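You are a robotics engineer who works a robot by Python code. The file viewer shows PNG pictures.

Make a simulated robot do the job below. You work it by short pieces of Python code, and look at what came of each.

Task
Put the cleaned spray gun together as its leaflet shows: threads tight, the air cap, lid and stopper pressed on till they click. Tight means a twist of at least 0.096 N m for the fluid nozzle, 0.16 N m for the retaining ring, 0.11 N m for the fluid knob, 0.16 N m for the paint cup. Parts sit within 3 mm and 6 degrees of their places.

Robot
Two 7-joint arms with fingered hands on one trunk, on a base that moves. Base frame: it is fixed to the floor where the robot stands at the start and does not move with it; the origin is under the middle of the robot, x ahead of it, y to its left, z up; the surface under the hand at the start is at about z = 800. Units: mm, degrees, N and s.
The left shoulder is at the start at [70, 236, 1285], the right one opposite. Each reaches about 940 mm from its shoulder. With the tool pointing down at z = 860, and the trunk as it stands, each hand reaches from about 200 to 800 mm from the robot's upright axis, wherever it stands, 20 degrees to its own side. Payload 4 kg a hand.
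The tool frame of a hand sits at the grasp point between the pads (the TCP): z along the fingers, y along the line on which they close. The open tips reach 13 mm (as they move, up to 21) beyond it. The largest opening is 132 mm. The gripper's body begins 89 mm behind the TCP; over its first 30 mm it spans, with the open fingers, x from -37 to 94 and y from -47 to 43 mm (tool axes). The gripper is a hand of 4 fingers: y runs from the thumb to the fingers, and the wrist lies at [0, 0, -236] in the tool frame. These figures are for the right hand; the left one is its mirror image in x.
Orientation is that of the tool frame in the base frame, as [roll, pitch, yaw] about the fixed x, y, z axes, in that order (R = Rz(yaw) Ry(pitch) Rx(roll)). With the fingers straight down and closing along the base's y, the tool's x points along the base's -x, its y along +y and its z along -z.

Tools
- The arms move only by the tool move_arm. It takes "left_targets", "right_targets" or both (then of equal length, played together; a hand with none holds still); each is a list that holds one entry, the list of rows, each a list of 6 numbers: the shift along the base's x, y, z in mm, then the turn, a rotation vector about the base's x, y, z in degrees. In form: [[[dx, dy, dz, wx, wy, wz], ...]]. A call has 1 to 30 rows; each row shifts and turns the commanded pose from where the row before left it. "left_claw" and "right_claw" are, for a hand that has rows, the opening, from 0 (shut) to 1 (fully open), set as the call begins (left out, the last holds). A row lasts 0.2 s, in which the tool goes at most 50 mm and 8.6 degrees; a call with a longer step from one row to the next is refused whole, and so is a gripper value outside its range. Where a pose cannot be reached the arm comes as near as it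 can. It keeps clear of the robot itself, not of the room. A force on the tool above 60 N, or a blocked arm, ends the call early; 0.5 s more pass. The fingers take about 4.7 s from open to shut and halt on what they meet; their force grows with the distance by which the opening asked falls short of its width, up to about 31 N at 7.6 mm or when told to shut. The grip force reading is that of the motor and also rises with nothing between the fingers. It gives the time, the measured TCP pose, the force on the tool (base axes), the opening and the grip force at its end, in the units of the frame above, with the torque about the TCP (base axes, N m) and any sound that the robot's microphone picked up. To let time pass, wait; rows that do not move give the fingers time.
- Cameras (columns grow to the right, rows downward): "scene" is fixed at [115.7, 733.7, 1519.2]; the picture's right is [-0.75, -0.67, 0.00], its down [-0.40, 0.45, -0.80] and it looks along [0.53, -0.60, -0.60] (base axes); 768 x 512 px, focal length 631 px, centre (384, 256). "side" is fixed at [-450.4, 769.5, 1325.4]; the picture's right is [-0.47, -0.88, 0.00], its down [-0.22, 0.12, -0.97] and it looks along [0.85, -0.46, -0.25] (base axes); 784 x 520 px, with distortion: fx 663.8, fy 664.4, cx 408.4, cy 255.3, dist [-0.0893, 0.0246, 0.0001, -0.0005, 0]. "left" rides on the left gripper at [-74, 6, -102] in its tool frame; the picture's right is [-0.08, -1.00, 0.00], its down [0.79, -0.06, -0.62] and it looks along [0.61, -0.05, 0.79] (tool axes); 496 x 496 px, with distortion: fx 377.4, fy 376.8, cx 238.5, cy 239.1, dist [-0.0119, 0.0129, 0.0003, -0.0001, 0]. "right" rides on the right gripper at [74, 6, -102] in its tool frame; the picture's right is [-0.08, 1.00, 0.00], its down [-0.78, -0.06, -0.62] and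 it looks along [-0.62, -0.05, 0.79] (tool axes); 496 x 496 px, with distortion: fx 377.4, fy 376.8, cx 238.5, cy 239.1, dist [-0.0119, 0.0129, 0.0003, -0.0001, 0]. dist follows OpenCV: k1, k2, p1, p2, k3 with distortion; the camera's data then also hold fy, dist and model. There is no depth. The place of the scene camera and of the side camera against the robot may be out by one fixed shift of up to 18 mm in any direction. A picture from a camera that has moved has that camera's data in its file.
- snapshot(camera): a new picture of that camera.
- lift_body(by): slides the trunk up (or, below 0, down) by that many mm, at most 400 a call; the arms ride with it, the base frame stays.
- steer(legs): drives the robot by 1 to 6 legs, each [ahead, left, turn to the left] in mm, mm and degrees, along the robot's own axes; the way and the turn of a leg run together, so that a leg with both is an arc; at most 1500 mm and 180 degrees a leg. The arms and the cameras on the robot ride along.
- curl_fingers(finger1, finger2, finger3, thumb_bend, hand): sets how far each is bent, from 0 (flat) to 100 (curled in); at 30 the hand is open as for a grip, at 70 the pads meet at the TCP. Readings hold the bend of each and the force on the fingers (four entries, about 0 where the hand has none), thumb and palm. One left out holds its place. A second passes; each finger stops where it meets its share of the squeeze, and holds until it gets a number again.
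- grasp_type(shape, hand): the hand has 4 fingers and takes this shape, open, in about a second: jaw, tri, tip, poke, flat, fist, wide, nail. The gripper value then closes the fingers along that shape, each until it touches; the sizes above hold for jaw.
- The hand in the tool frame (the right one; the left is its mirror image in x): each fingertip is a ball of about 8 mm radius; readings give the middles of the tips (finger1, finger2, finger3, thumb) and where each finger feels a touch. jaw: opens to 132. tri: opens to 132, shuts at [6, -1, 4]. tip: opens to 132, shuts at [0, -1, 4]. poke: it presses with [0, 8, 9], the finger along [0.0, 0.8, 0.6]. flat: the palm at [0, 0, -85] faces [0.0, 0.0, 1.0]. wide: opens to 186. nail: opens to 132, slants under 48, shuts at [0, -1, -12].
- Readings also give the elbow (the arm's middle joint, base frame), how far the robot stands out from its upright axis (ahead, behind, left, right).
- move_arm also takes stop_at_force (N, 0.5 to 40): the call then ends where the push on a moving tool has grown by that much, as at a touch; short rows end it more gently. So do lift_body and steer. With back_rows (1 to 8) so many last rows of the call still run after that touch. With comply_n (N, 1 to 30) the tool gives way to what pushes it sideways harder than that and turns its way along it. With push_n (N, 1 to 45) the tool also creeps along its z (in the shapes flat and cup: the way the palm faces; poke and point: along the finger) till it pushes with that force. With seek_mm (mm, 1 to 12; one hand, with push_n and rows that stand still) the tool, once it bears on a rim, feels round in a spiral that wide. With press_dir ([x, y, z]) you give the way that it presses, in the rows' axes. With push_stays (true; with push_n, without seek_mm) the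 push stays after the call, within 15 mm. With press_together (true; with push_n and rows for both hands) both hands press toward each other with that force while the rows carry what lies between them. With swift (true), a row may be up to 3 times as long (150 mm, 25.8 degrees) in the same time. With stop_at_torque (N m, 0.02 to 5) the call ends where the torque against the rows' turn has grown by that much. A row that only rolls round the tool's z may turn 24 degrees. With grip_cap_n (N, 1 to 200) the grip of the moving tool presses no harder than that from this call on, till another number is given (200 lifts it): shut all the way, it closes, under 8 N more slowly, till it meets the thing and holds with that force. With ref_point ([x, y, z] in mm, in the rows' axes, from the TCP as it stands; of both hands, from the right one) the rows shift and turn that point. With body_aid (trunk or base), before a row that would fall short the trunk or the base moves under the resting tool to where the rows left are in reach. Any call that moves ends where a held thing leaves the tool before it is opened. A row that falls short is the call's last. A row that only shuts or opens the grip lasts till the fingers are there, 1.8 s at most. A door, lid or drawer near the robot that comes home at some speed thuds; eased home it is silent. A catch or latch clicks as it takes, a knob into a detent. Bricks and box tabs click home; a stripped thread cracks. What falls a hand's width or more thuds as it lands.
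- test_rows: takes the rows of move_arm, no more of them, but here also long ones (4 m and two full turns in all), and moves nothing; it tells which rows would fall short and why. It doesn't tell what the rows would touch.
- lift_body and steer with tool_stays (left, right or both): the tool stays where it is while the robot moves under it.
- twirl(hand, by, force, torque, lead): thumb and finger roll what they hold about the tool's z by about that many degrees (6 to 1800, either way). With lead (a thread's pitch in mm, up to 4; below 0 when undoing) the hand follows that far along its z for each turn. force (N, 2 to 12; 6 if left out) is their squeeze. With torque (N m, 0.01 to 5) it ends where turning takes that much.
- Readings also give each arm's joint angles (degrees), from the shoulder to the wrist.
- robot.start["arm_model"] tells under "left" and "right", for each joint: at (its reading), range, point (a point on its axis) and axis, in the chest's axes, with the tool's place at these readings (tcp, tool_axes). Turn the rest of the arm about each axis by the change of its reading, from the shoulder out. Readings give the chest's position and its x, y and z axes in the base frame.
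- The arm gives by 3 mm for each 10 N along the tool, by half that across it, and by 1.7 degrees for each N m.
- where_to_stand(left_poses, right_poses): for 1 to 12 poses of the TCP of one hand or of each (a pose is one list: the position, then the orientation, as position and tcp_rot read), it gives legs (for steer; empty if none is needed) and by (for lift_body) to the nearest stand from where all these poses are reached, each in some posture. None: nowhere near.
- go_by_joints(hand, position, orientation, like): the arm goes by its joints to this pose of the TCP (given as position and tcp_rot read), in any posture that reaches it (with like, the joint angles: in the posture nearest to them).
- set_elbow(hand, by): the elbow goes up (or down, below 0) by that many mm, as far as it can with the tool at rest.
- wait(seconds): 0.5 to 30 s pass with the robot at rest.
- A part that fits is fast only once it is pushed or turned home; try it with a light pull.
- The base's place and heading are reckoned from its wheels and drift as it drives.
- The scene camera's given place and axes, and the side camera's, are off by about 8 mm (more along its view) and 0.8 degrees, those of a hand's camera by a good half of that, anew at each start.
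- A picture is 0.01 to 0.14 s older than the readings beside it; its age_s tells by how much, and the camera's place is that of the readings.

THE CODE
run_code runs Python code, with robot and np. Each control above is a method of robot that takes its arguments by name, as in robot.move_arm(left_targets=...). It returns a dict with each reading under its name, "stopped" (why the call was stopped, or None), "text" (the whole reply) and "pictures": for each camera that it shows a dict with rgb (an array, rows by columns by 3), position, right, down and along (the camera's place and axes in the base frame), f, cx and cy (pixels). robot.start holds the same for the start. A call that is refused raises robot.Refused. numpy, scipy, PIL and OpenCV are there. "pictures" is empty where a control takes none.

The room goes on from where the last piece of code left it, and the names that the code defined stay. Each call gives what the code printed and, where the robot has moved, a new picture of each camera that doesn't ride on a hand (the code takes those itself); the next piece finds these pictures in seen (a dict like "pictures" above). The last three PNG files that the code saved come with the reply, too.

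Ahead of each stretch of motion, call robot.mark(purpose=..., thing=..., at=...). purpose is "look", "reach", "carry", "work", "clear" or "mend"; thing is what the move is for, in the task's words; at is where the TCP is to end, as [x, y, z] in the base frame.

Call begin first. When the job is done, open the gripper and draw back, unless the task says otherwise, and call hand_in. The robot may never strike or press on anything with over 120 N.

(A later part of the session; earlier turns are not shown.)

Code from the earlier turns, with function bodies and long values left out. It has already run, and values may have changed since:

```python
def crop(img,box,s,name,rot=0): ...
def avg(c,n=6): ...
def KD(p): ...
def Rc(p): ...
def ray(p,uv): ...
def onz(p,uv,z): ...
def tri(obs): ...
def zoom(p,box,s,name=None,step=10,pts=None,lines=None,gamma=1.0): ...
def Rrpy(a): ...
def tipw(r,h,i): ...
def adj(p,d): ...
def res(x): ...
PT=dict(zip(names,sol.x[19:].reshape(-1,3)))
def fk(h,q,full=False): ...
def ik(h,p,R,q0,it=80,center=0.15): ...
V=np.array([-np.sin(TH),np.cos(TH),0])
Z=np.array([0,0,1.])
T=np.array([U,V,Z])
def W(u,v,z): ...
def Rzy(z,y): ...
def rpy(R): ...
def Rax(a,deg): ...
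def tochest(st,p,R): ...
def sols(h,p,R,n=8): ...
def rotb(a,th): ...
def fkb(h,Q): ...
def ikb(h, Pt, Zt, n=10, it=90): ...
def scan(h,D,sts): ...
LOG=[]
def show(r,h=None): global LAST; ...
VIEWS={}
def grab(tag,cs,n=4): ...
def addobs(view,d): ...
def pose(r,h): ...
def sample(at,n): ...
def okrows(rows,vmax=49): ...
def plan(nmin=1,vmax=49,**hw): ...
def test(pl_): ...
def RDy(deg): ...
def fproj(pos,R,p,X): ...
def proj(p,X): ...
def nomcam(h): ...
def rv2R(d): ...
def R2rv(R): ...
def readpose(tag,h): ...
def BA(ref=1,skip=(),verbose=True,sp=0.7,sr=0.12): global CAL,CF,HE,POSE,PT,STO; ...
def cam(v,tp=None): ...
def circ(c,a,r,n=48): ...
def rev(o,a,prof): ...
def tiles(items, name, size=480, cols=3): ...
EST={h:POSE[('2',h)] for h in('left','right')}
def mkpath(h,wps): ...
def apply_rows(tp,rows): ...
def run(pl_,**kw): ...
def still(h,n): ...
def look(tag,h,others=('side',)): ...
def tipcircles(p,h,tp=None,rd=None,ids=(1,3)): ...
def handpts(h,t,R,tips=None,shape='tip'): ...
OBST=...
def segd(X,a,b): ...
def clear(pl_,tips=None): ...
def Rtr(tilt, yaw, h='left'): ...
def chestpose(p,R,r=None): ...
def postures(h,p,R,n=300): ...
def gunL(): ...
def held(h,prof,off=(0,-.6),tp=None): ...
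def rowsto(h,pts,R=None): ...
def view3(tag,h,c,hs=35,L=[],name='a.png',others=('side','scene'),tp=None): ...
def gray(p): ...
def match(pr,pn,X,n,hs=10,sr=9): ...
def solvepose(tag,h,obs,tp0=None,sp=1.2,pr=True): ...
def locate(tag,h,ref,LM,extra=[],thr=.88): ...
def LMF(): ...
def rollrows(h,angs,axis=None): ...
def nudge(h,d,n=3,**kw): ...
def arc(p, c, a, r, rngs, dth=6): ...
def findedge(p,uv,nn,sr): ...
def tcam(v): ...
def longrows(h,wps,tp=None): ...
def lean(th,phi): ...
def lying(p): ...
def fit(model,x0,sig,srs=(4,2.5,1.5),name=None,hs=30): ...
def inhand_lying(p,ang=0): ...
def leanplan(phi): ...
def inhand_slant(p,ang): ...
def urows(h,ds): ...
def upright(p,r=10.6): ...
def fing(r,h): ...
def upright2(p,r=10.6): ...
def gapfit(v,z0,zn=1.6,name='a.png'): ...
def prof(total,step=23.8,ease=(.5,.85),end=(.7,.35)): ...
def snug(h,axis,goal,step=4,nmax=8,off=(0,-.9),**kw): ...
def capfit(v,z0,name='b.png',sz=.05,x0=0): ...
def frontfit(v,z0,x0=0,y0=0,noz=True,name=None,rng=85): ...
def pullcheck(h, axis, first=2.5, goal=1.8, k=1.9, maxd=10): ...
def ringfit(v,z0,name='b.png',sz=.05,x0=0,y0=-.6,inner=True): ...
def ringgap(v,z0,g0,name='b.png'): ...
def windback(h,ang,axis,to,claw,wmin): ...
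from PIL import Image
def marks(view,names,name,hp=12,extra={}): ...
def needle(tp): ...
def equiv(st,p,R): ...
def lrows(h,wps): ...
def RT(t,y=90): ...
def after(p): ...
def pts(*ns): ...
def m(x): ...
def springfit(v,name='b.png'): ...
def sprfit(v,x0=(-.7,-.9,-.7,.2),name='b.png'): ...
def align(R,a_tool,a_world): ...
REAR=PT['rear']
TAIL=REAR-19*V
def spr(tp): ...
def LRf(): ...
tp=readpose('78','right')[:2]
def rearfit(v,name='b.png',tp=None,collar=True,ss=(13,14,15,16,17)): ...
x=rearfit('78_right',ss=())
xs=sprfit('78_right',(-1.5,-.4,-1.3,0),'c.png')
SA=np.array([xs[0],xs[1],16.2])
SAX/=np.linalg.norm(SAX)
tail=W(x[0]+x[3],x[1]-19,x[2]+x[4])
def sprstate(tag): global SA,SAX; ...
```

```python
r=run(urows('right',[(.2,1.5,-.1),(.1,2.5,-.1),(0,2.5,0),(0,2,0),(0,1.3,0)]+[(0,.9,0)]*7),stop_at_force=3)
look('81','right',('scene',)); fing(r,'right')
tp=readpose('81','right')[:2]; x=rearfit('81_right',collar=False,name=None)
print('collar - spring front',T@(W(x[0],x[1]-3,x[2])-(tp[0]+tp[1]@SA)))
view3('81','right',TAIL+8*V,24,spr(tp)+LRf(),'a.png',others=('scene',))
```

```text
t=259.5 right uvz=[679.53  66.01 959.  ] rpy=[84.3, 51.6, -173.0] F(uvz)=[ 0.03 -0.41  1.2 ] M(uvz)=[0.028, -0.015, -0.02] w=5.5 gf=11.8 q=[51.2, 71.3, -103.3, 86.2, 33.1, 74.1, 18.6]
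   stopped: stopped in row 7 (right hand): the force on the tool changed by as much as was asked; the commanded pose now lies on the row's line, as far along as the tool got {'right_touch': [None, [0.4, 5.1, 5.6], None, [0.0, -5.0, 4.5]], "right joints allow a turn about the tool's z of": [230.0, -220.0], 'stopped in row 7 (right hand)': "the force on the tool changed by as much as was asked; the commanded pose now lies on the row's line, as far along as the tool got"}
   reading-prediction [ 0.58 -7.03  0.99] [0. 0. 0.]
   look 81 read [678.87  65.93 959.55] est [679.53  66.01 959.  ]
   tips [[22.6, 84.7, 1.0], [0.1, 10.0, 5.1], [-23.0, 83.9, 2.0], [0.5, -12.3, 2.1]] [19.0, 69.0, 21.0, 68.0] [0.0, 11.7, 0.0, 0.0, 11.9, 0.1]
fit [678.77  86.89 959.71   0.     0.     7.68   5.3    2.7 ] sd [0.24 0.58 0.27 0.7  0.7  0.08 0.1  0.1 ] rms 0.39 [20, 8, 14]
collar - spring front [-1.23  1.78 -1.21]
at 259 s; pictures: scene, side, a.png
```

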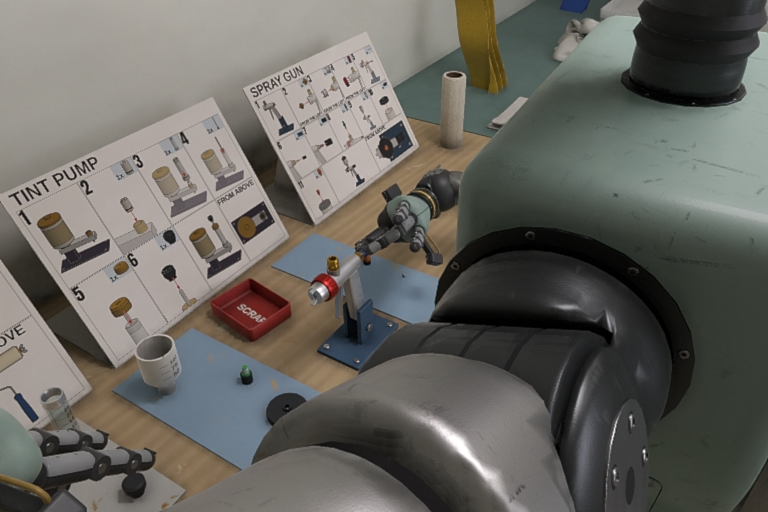

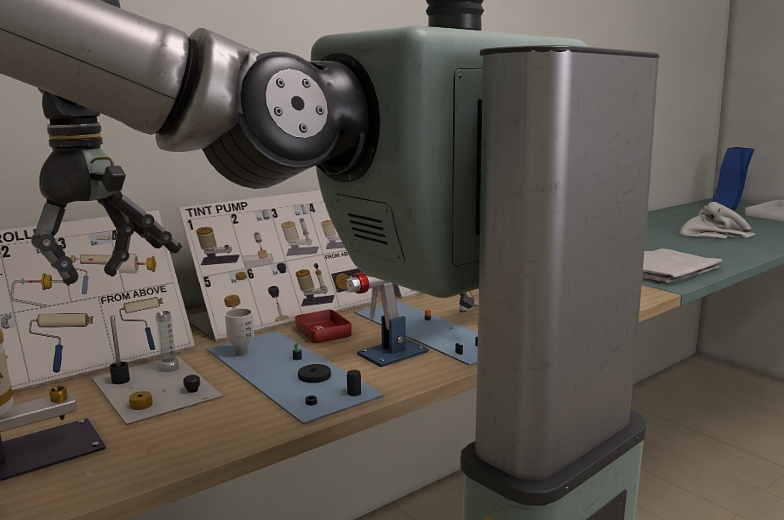

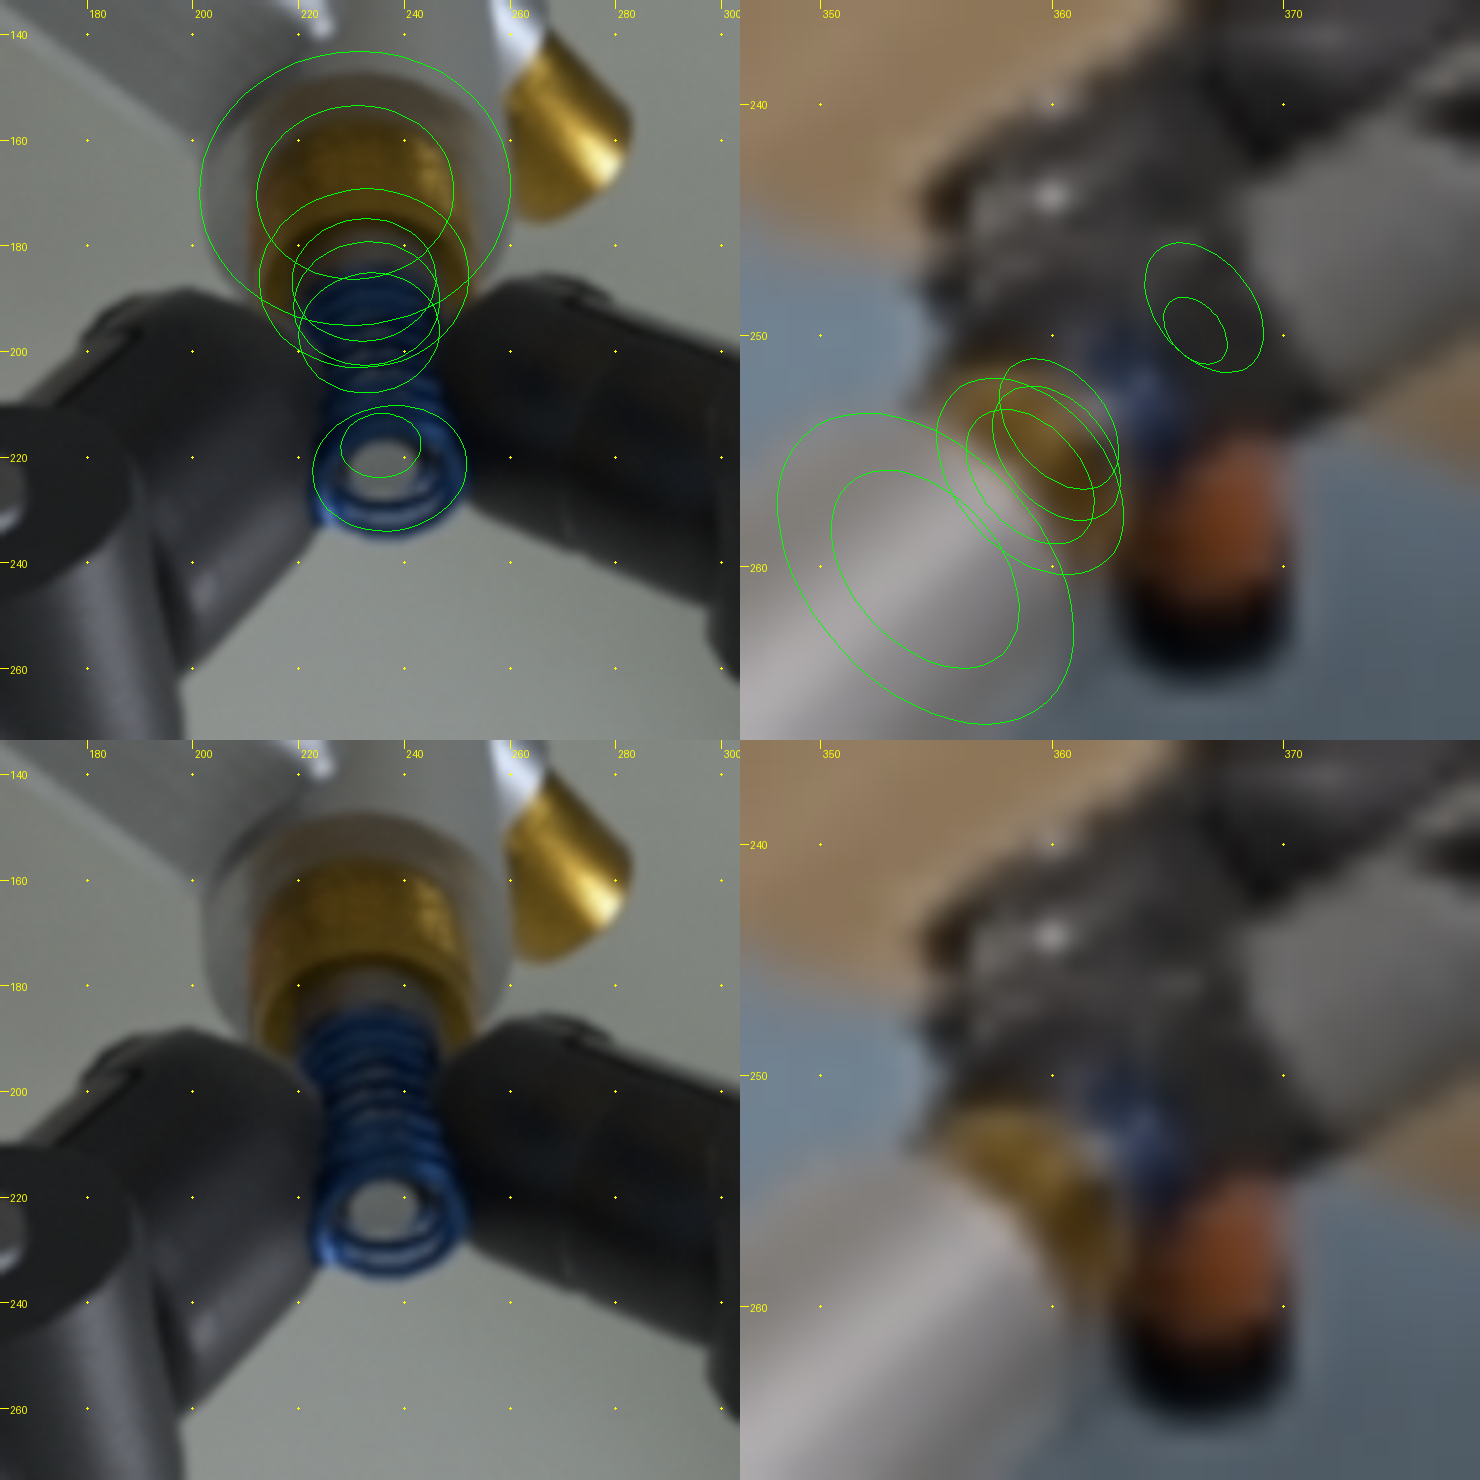

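```python
r=run(still('right',5),push_n=2.5,press_dir=list(map(float,V)))
look('82','right',())
robot.mark(purpose='clear',thing='spring',at=list(map(float,W(670,25,970))))
r=run(still('right',3),right_claw=0.28)
look('83','right',('scene',))
tiles([(cam(v),TAIL+10*V,20,[]) for v in('82_right','83_right')],'a.png',size=740,cols=2)
```

```text
t=260.6 right uvz=[679.6  66.4 959.1] rpy=[84.3, 51.6, -173.0] F(uvz)=[ 1.06 -2.02  0.8 ] M(uvz)=[0.01, -0.002, 0.0] w=5.5 gf=12.3 q=[51.3, 71.3, -103.4, 86.3, 33.0, 74.1, 18.5]
   stopped: None {'left_mean force': [0.03, -0.01, 0.2], 'right_mean force': [1.3, -1.36, 0.96], 'right_touch': [None, [-0.2, 4.3, 4.9], None, [0.3, -5.3, 3.7]], "right joints allow a turn about the tool's z of": [230.0, -220.0]}
   reading-prediction [0.07 0.39 0.1 ] [0. 0. 0.]
   look 82 read [678.99  66.26 959.65] est [679.6  66.4 959.1]
t=262.7 right uvz=[677.65  68.58 958.7 ] rpy=[84.3, 51.6, -173.0] F(uvz)=[-0.11  0.53  0.3 ] M(uvz)=[-0.012, -0.008, 0.02] w=36.9 gf=0.0 q=[51.4, 71.3, -103.5, 86.4, 32.9, 73.9, 18.4]
   stopped: None {'left_mean force': [0.09, 0.09, -0.13], 'right_mean force': [0.4, -0.57, 0.26], "right joints allow a turn about the tool's z of": [230.0, -220.0]}
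   reading-prediction [-1.94  2.18 -0.4 ] [0. 0. 0.]
   look 83 read [677.74  68.17 958.85] est [679.41  66.62 959.06]
at 263 s; pictures: scene, side, a.png
```

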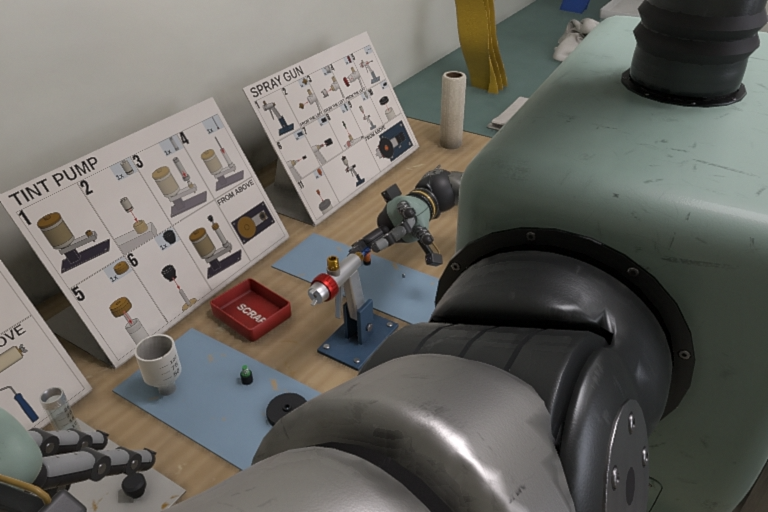

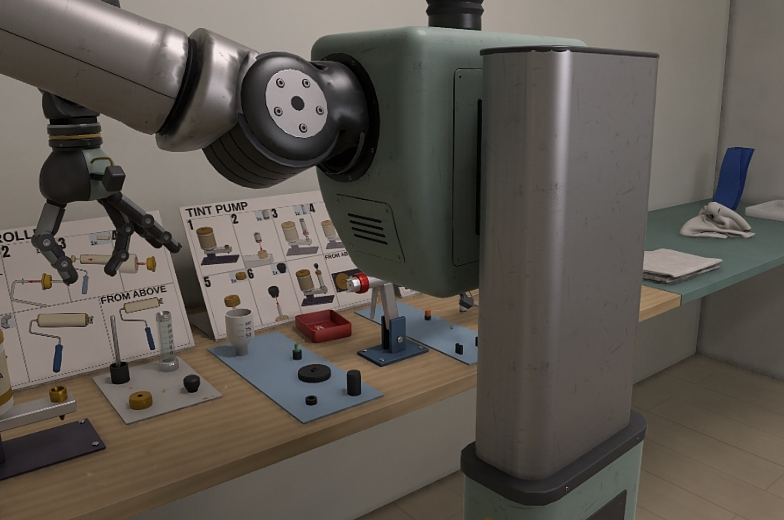

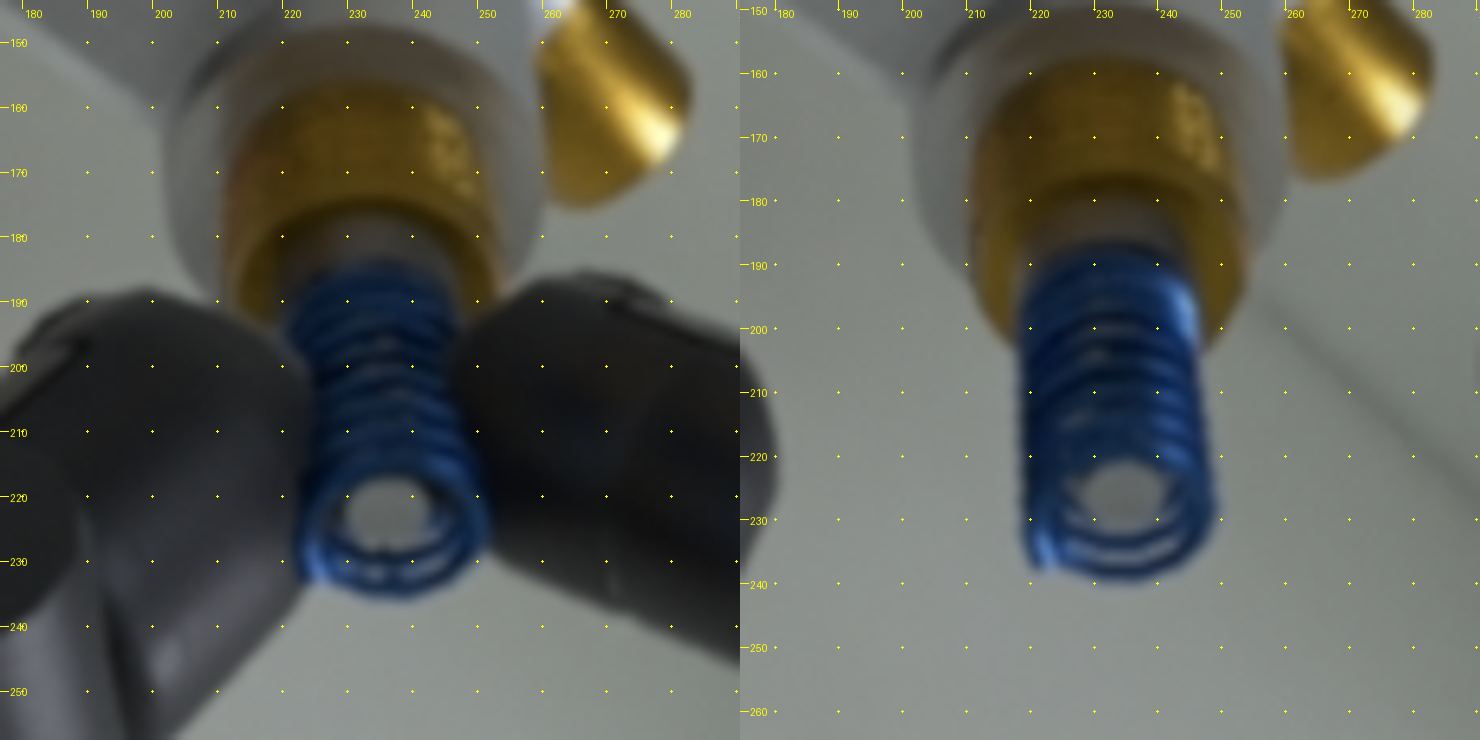

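```python
def box(u0,u1,v0,v1,z0,z1):
    return [np.array([W(u0,v0,z),W(u1,v0,z),W(u1,v1,z),W(u0,v1,z),W(u0,v0,z)]) for z in(z0,z1)]+[np.array([W(u,v,z0),W(u,v,z1)]) for u in(u0,u1) for v in(v0,v1)]
L=box(662,696,75,115,810,880)
tiles([(cam(v),W(679,100,880),90,L) for v in('71_side','71_scene','71_left','71_right')],'a.png',size=740,cols=2)
KN=PT['knob']; RK=RDy(145); print(OBST)
pl=plan(right=[(W(676,38,960),EST['right'][1]),(W(625,35,975),RT(72,70)),(W(572,130,965),RT(38,108)),(KN+W(0,-12,70),RT(5,140)),(KN+W(0,0,32),RK)]); test(pl); clear(pl)
```

```text
{'barrel': (array([640.43, 277.8 , 960.3 ]), array([651.05, 218.75, 960.3 ]), 15), 'inlet': (array([641.88, 266.89, 960.  ]), array([641.88, 266.89, 990.  ]), 9), 'grip': (array([647.51, 238.43, 950.  ]), array([651.94, 213.83, 830.  ]), 20), 'trigger': (array([643.61, 260.08, 950.  ]), array([641.84, 269.93, 895.  ]), 6), 'knob': (array([519.28, 357.61, 803.  ]), array([519.28, 357.61, 835.  ]), 13), 'cup': (array([784.59, 484.6 , 840.  ]), array([784.59, 484.6 , 872.  ]), 33), 'lid': (array([617.6 , 393.38, 790.  ]), array([617.6 , 393.38, 791.  ]), 36), 'filter': (array([710.36, 394.53, 803.  ]), array([710.36, 394.53, 830.  ]), 8), 'stopper': (array([781.54,  61.06, 803.  ]), array([781.54,  61.06, 822.  ]), 7), 'tray': (array([772.3 , 225.32, 803.  ]), array([827.92, 311.54, 803.  ]), 45), 'nozzle': (array([637.63, 290.51, 960.5 ]), array([634.27, 309.21, 960.5 ]), 14), 'tail': (array([653.07, 205.6 , 959.9 ]), array([656.43, 186.9 , 959.9 ]), 3)}
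rows 18 every row is in reach
right fingertips at the last pose, as now bent (base frame): [[495.0, 257.0, 886.0], [506.0, 335.0, 869.0], [454.0, 278.0, 884.0], [528.0, 384.0, 870.0]]
right clearance {'barrel': (24, 0), 'inlet': (35, 15), 'grip': (32, 0), 'knob': (21, 17), 'nozzle': (23, 17), 'tail': (16, 0)}
at 263 s; pictures: scene, side, a.png
```

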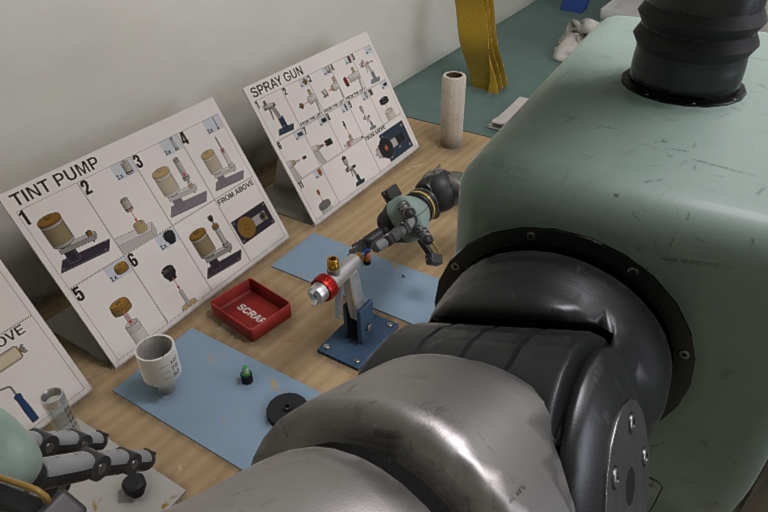

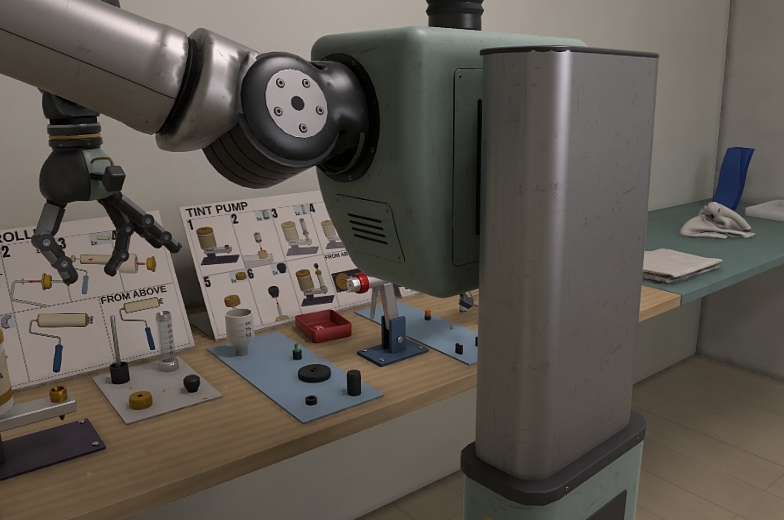

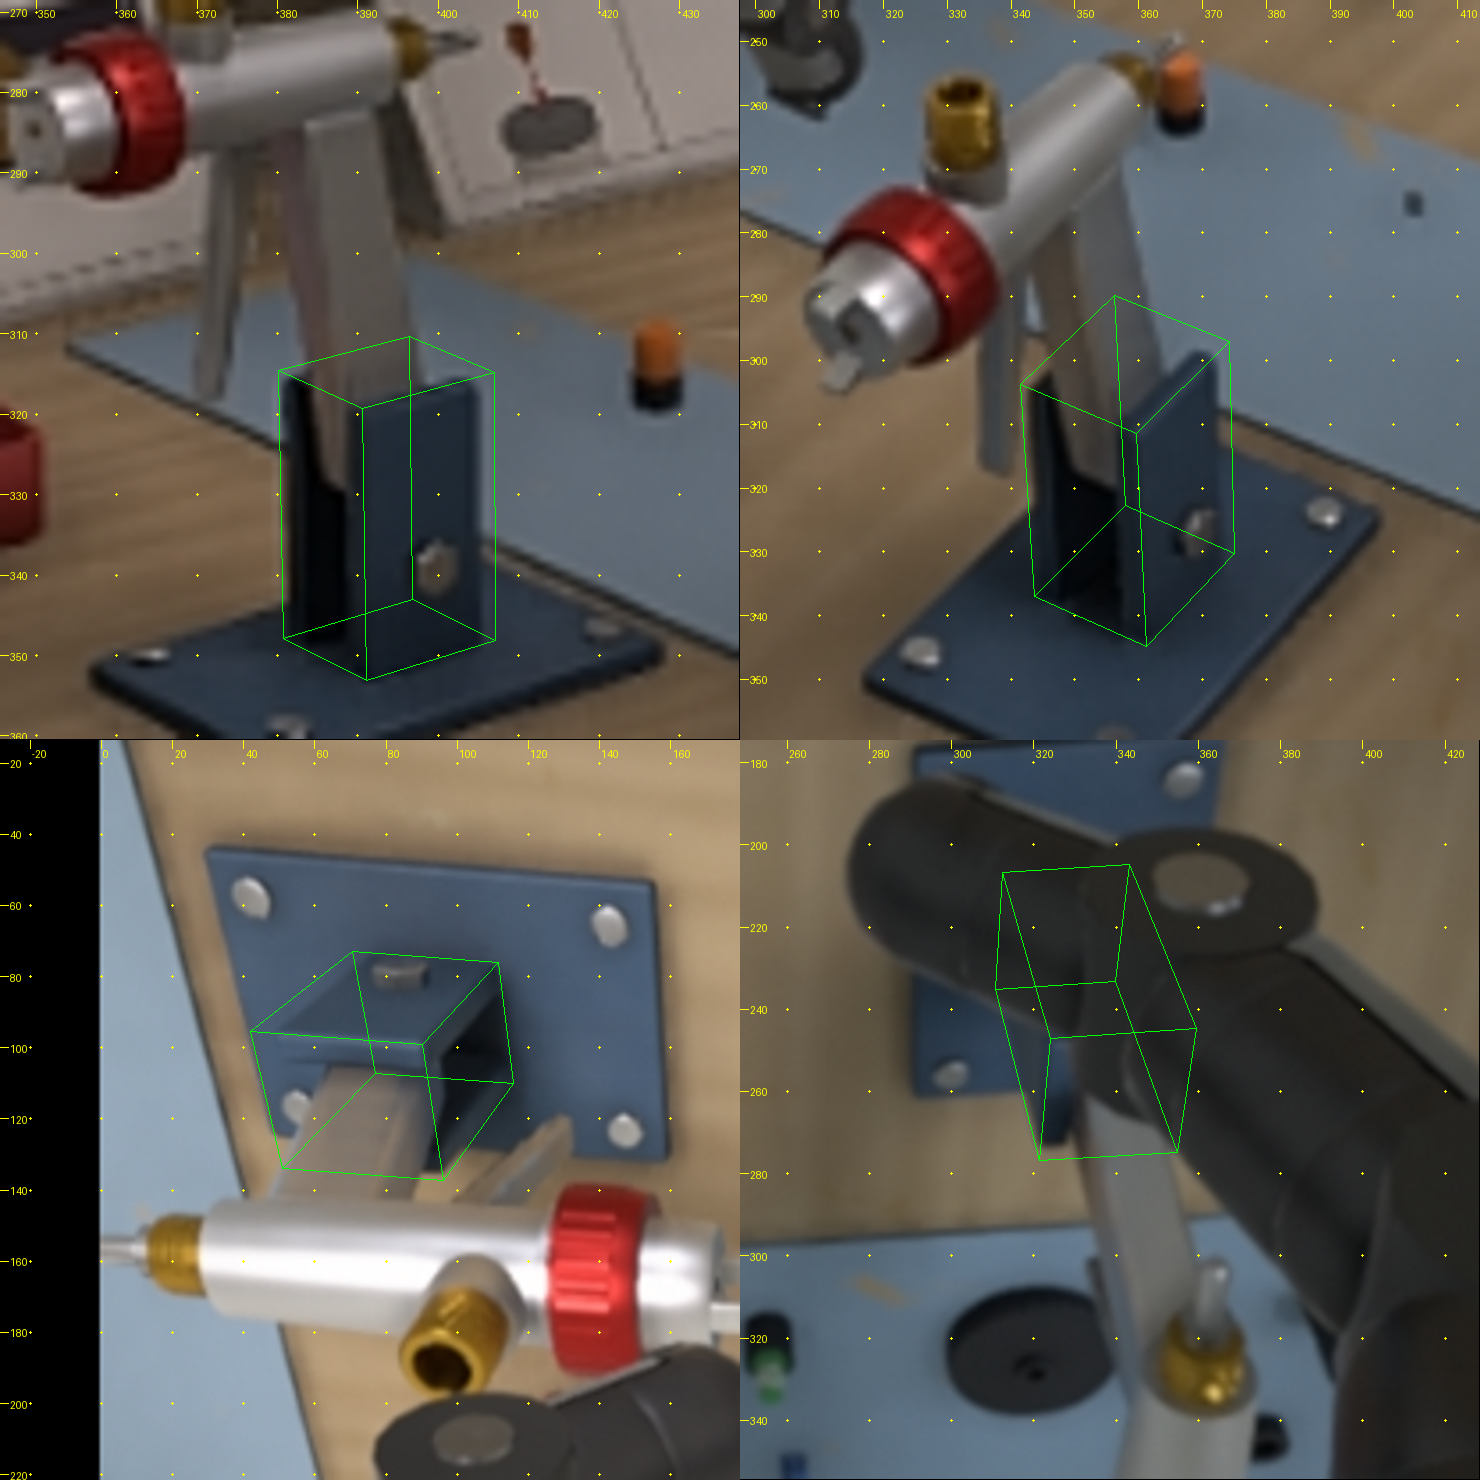

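```python
RK=RDy(105); OBST['tail']=(REAR,TAIL,5); OBST['plates']=(W(679,96,810),W(679,96,862),24); OBST['nozzle']=(W(679,168,960),W(679,192,960),18)
pl=plan(right=[(W(676,38,960),EST['right'][1]),(W(625,35,975),RT(72,62)),(W(572,130,965),RT(38,84)),(KN+W(0,-12,70),RT(5,102)),(KN+W(0,0,30),RK)]); test(pl); clear(pl)
robot.mark(purpose='reach',thing='fluid knob',at=list(map(float,KN-2*Z)))
r=run(pl)
look('84','right',('side',))
tp=readpose('84','right')[:2]
view3('84','right',KN-15*Z,32,rev(KN,-Z,[(0,11.3),(39,11.3)]),'a.png',others=('side',))
Image.fromarray(VIEWS['84_right']['rgb']).resize((992,992),Image.LANCZOS).save('b.png')
```

```text
rows 16 every row is in reach
right fingertips at the last pose, as now bent (base frame): [[434.0, 295.0, 885.0], [493.0, 348.0, 867.0], [416.0, 337.0, 882.0], [542.0, 371.0, 868.0]]
right clearance {'barrel': (24, 0), 'inlet': (35, 10), 'grip': (31, 0), 'knob': (20, 15), 'nozzle': (30, 11), 'tail': (14, 0)}
t=266.5 right uvz=[572.55 264.29 871.9 ] rpy=[179.8, -0.5, -65.0] F(uvz)=[ 0.57 -0.2   0.2 ] M(uvz)=[0.02, -0.004, 0.0] w=36.8 gf=0.1 q=[94.7, 16.1, -115.2, 125.3, -68.0, -9.6, 5.5]
   stopped: None {"right joints allow a turn about the tool's z of": [170.0, -180.0]}
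   reading-prediction [-1.17  3.29 -0.81] [-0.53  0.06 -0.2 ]
   look 84 read [573.62 263.55 872.08] est [572.55 264.29 871.9 ]
at 266 s; pictures: scene, side, a.png, b.png
```

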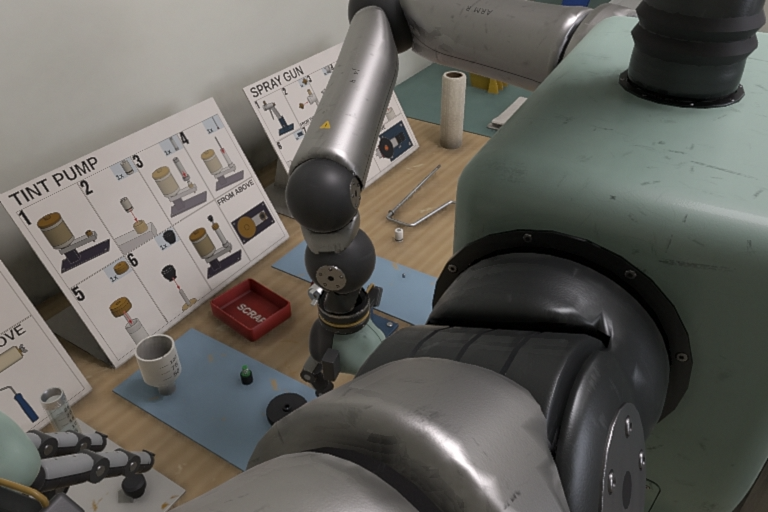

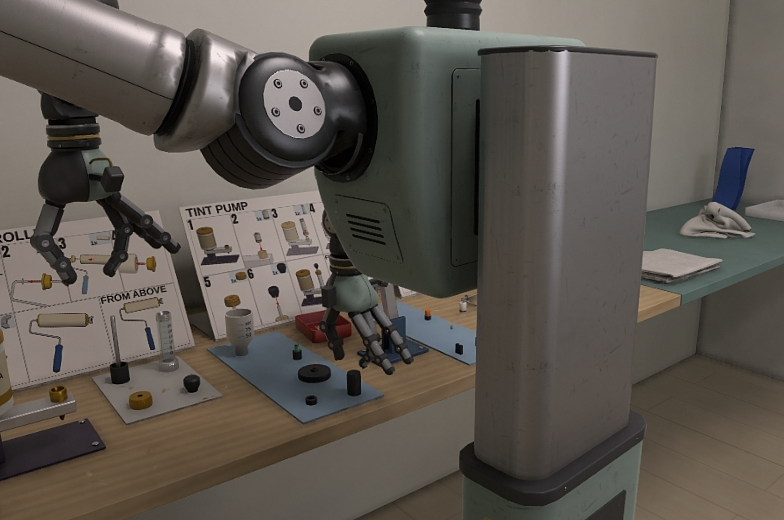

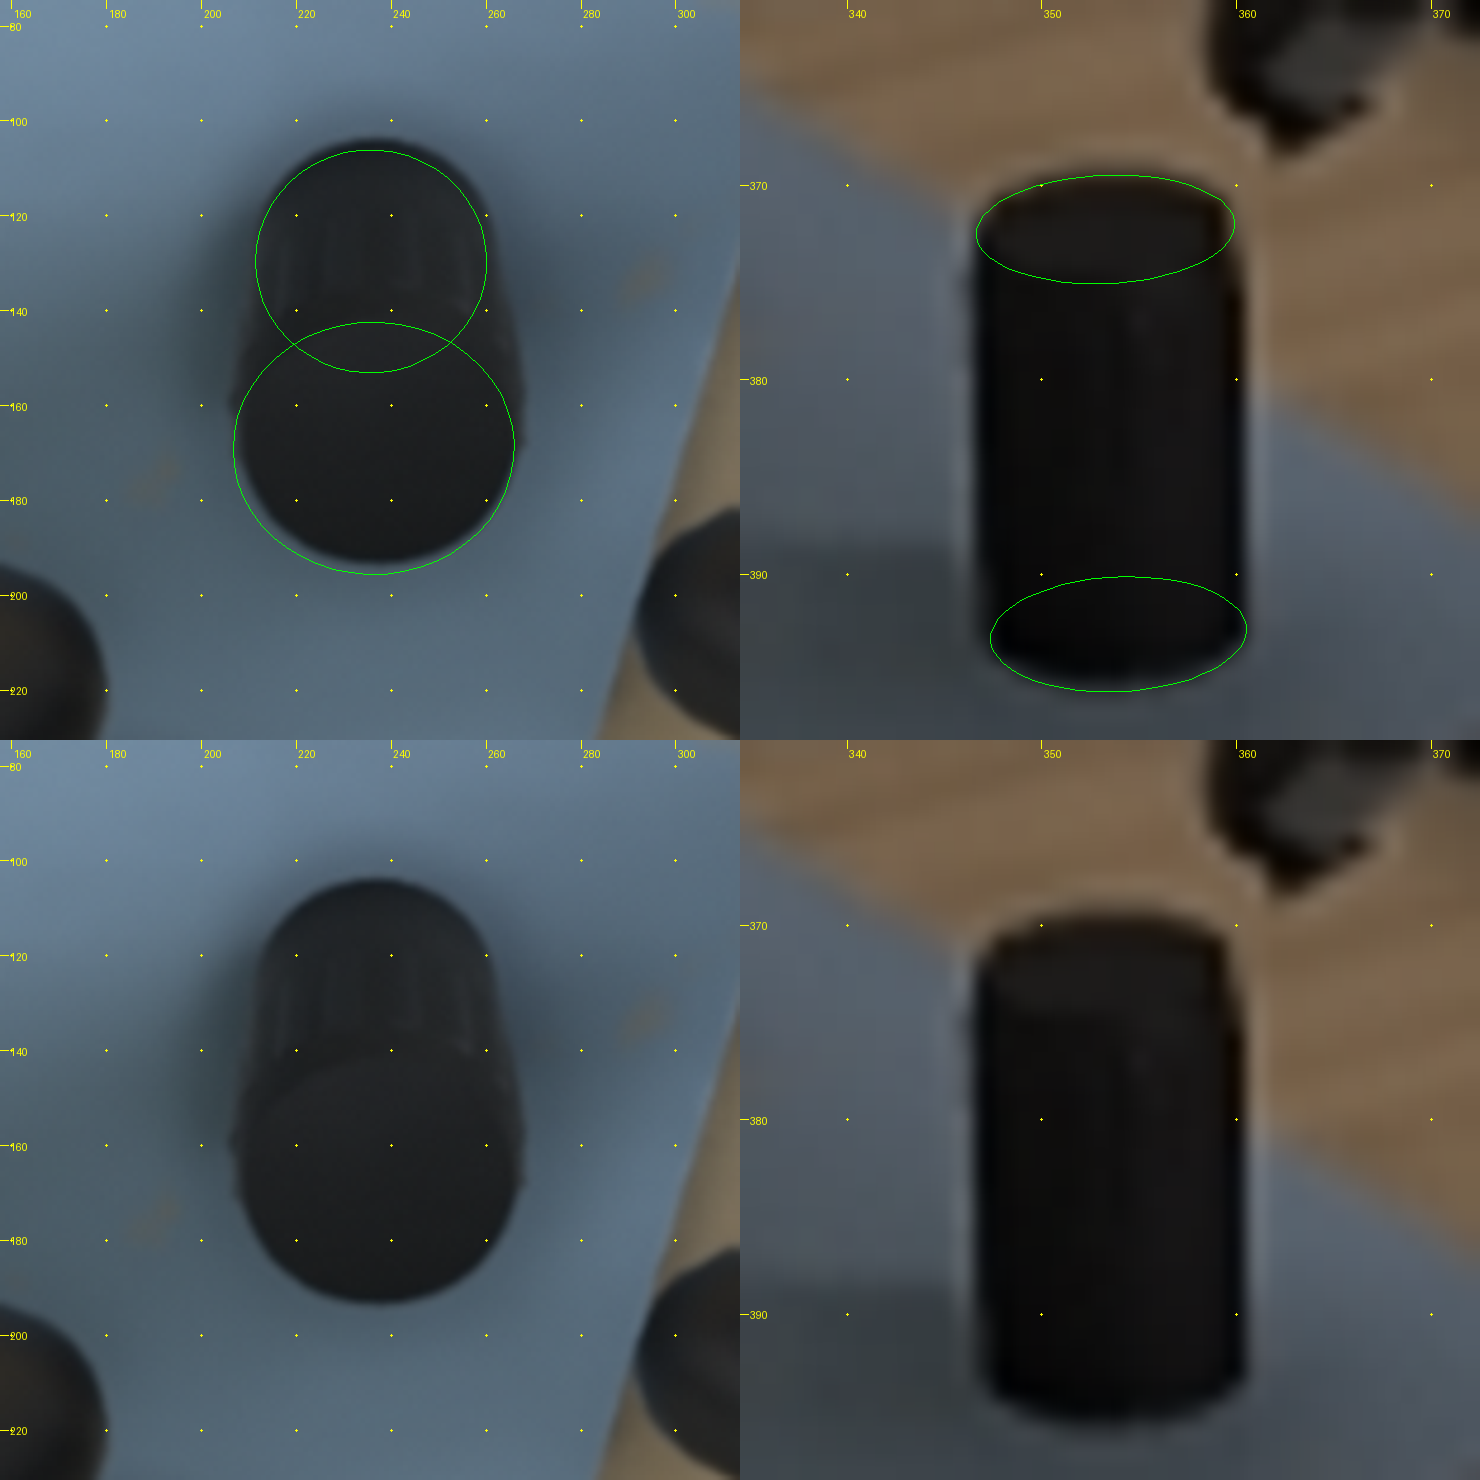

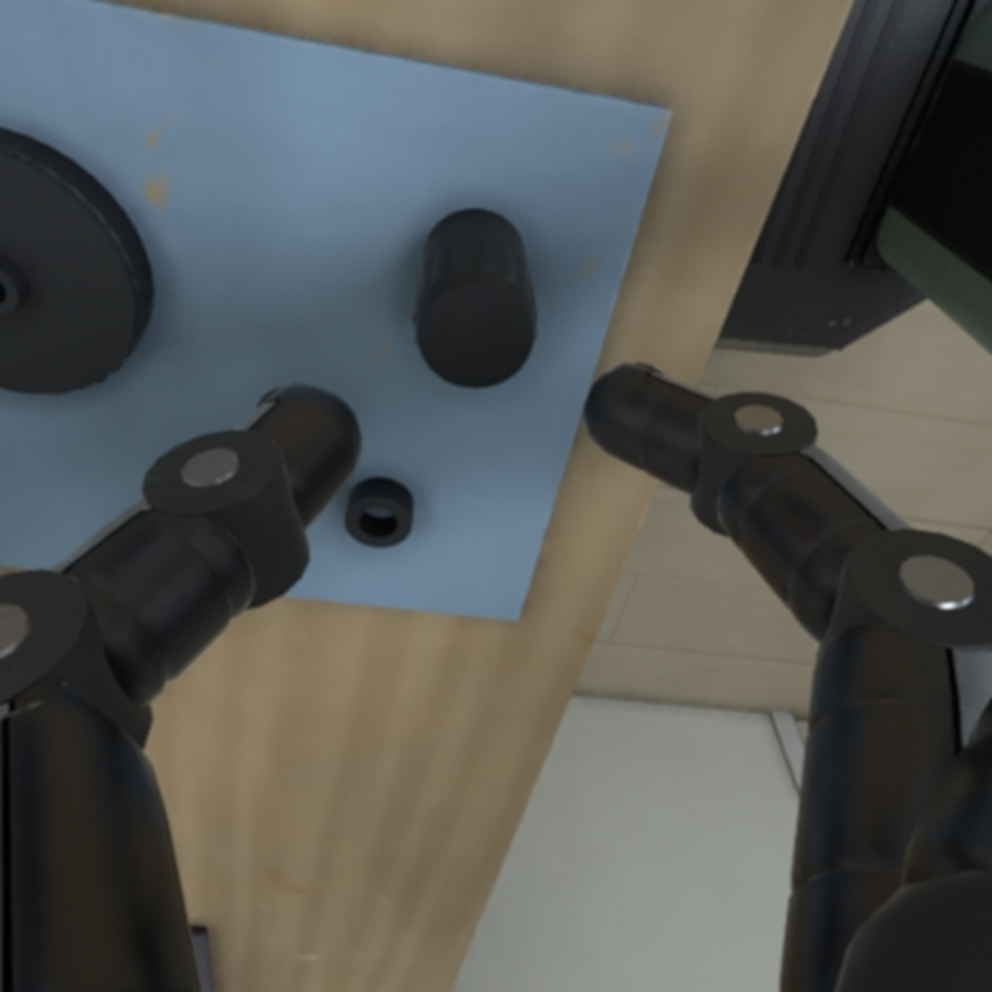

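```python
def knobfit(v,name='b.png',H=(39,1.5),r=(11.2,.5)):
    p=cam(v); t,R=readpose(v.split('_')[0],'right')[:2]; k=T@KN
    def m(x):
        o=W(x[0],x[1],803.6)
        return [(p,o,Z,x[3],[(-60,60)]),(p,o+x[2]*Z,Z,x[3],[(105,255)])]
    x=fit(m,[k[0],k[1],H[0],r[0]],[2,2,H[1],r[1]],srs=(5,3,1.5),name=name,hs=30)
    print('knob in tool',R.T@(W(x[0],x[1],803.6+x[2]-7)-t)); return x
xk=knobfit('84_right')
G=W(xk[0],xk[1],803.6+xk[2]-7)-RK@np.array([.2,-.5,4.2]); print(T@G)
EST['right']=((tp[0]+EST['right'][0])/2,tp[1])
pl=plan(nmin=4,right=[(G,RK)]); r=run(pl)
look('85','right',('side',))
x=knobfit('85_right',H=(xk[2],.3),r=(xk[3],.1))
```

```text
fit [573.51 259.81  39.28  11.26] sd [0.14 0.3  0.97 0.25] rms 0.24 [21, 26]
knob in tool [ 3.3   0.93 36.23]
[572.97 259.87 840.08]
t=268.5 right uvz=[570.51 259.17 841.2 ] rpy=[180.0, 0.2, -64.4] F(uvz)=[-0.78 -0.37 -0.4 ] M(uvz)=[0.03, -0.005, -0.04] w=36.8 gf=0.0 q=[90.9, 16.7, -118.0, 123.2, -65.5, -14.3, 1.9]
   stopped: None {"right joints allow a turn about the tool's z of": [170.0, -180.0]}
   reading-prediction [-2.46 -0.71  1.12] [0.19 0.05 0.4 ]
   look 85 read [570.71 259.95 841.27] est [572.73 259.8  840.19]
fit [573.02 260.43  39.43  11.3 ] sd [0.12 0.13 0.22 0.08] rms 0.28 [21, 26]
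knob in tool [ 0.17 -2.34  5.24]
at 269 s; pictures: scene, side, b.png
```

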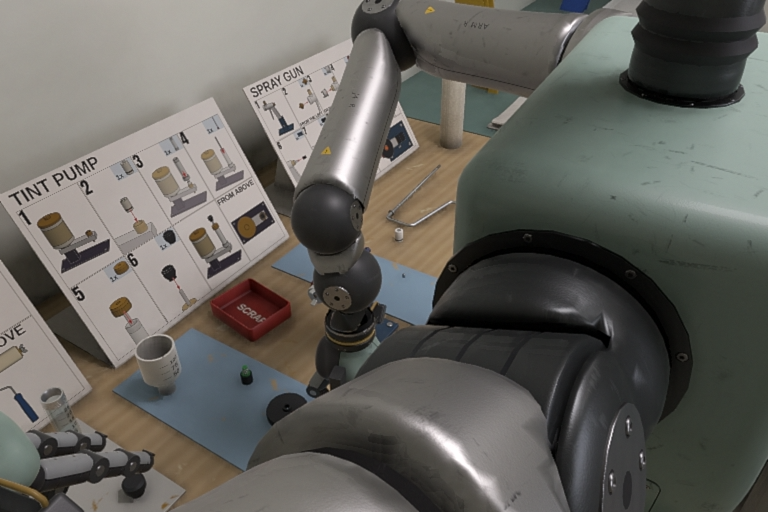

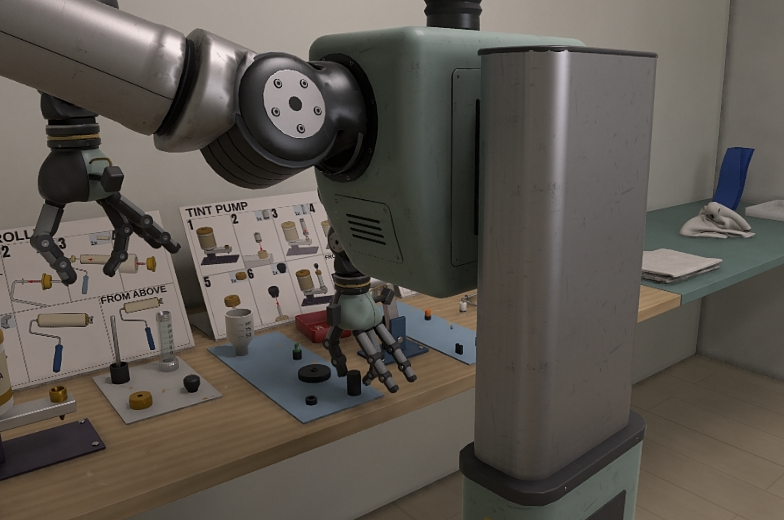

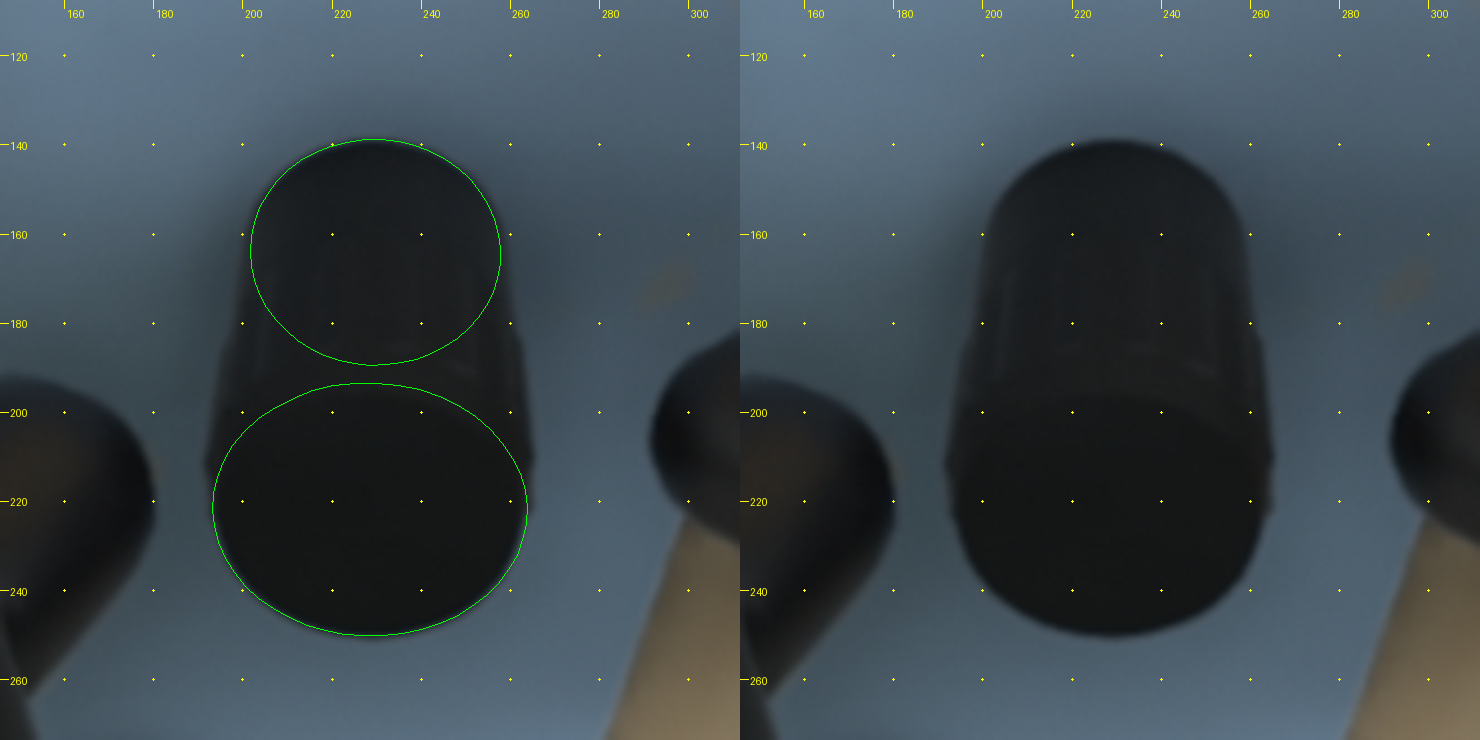

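```python
r=nudge('right',(1.6,0.4,-0.8),n=6,right_claw=0,grip_cap_n=16); fing(r,'right')
assert 18<r['right_gripper_width']<24
look('86','right',()); ZK=readpose('86','right')[0][2]-803.6; print(ZK)
robot.mark(purpose='carry',thing='fluid knob',at=list(map(float,REAR-34*V)))
r=run(urows('right',[(0,0,4),(0,0,9),(0,0,12),(0,0,12)])); fing(r,'right')
look('87','right',('side',))
def kfit(v,name='b.png',x0=(0,-.5,0,-.5)):
    p=tcam(v)
    def m(x):
        a=np.array([x[0],x[1],ZK]); b=np.array([x[2],x[3],ZK-39.4]); ax=(a-b)/np.linalg.norm(a-b)
        return [(p,a,ax,11.3,[(-70,70)]),(p,b,ax,11.3,[(115,245)])]
    x=fit(m,x0,[3]*4,srs=(6,3,1.5),name=name,hs=30); a=np.array([x[0],x[1],ZK]); ax=a-[x[2],x[3],ZK-39.4]; return a,ax/np.linalg.norm(ax)
print(kfit('86_right',None)); KA,KAX=kfit('87_right'); print(KA,KAX)
```

```text
t=270.4 right uvz=[572.66 259.8  840.3 ] rpy=[180.0, 0.2, -64.4] F(uvz)=[ 0.   -1.12  0.3 ] M(uvz)=[0.051, 0.001, 0.01] w=18.0 gf=15.7 q=[90.7, 16.7, -118.1, 122.9, -65.4, -14.3, 1.5]
   stopped: None {'left_mean force': [-0.02, 0.02, 0.28], 'right_mean force': [0.12, -0.15, 0.13], 'right_touch': [None, [0.8, 11.3, 4.9], None, [0.0, -11.9, 3.1]], "right joints allow a turn about the tool's z of": [170.0, -180.0]}
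   reading-prediction [-1.67 -0.41  0.91] [0.1  0.03 0.2 ]
   meanF uvz [ 0.09 -0.17  0.13]
   tips [[23.0, 89.5, -1.7], [-0.6, 15.3, 5.3], [-22.8, 85.8, 0.3], [0.5, -17.4, 2.4]] [15.0, 65.0, 16.0, 64.0] [0.1, 14.1, 0.0, 0.0, 14.2, 0.0]
Traceback (most recent call last):
  File "code115", line 2, in <module>
    assert 18<r['right_gripper_width']<24
           ^^^^^^^^^^^^^^^^^^^^^^^^^^^^^^
AssertionError
at 270 s; pictures: scene, side
```

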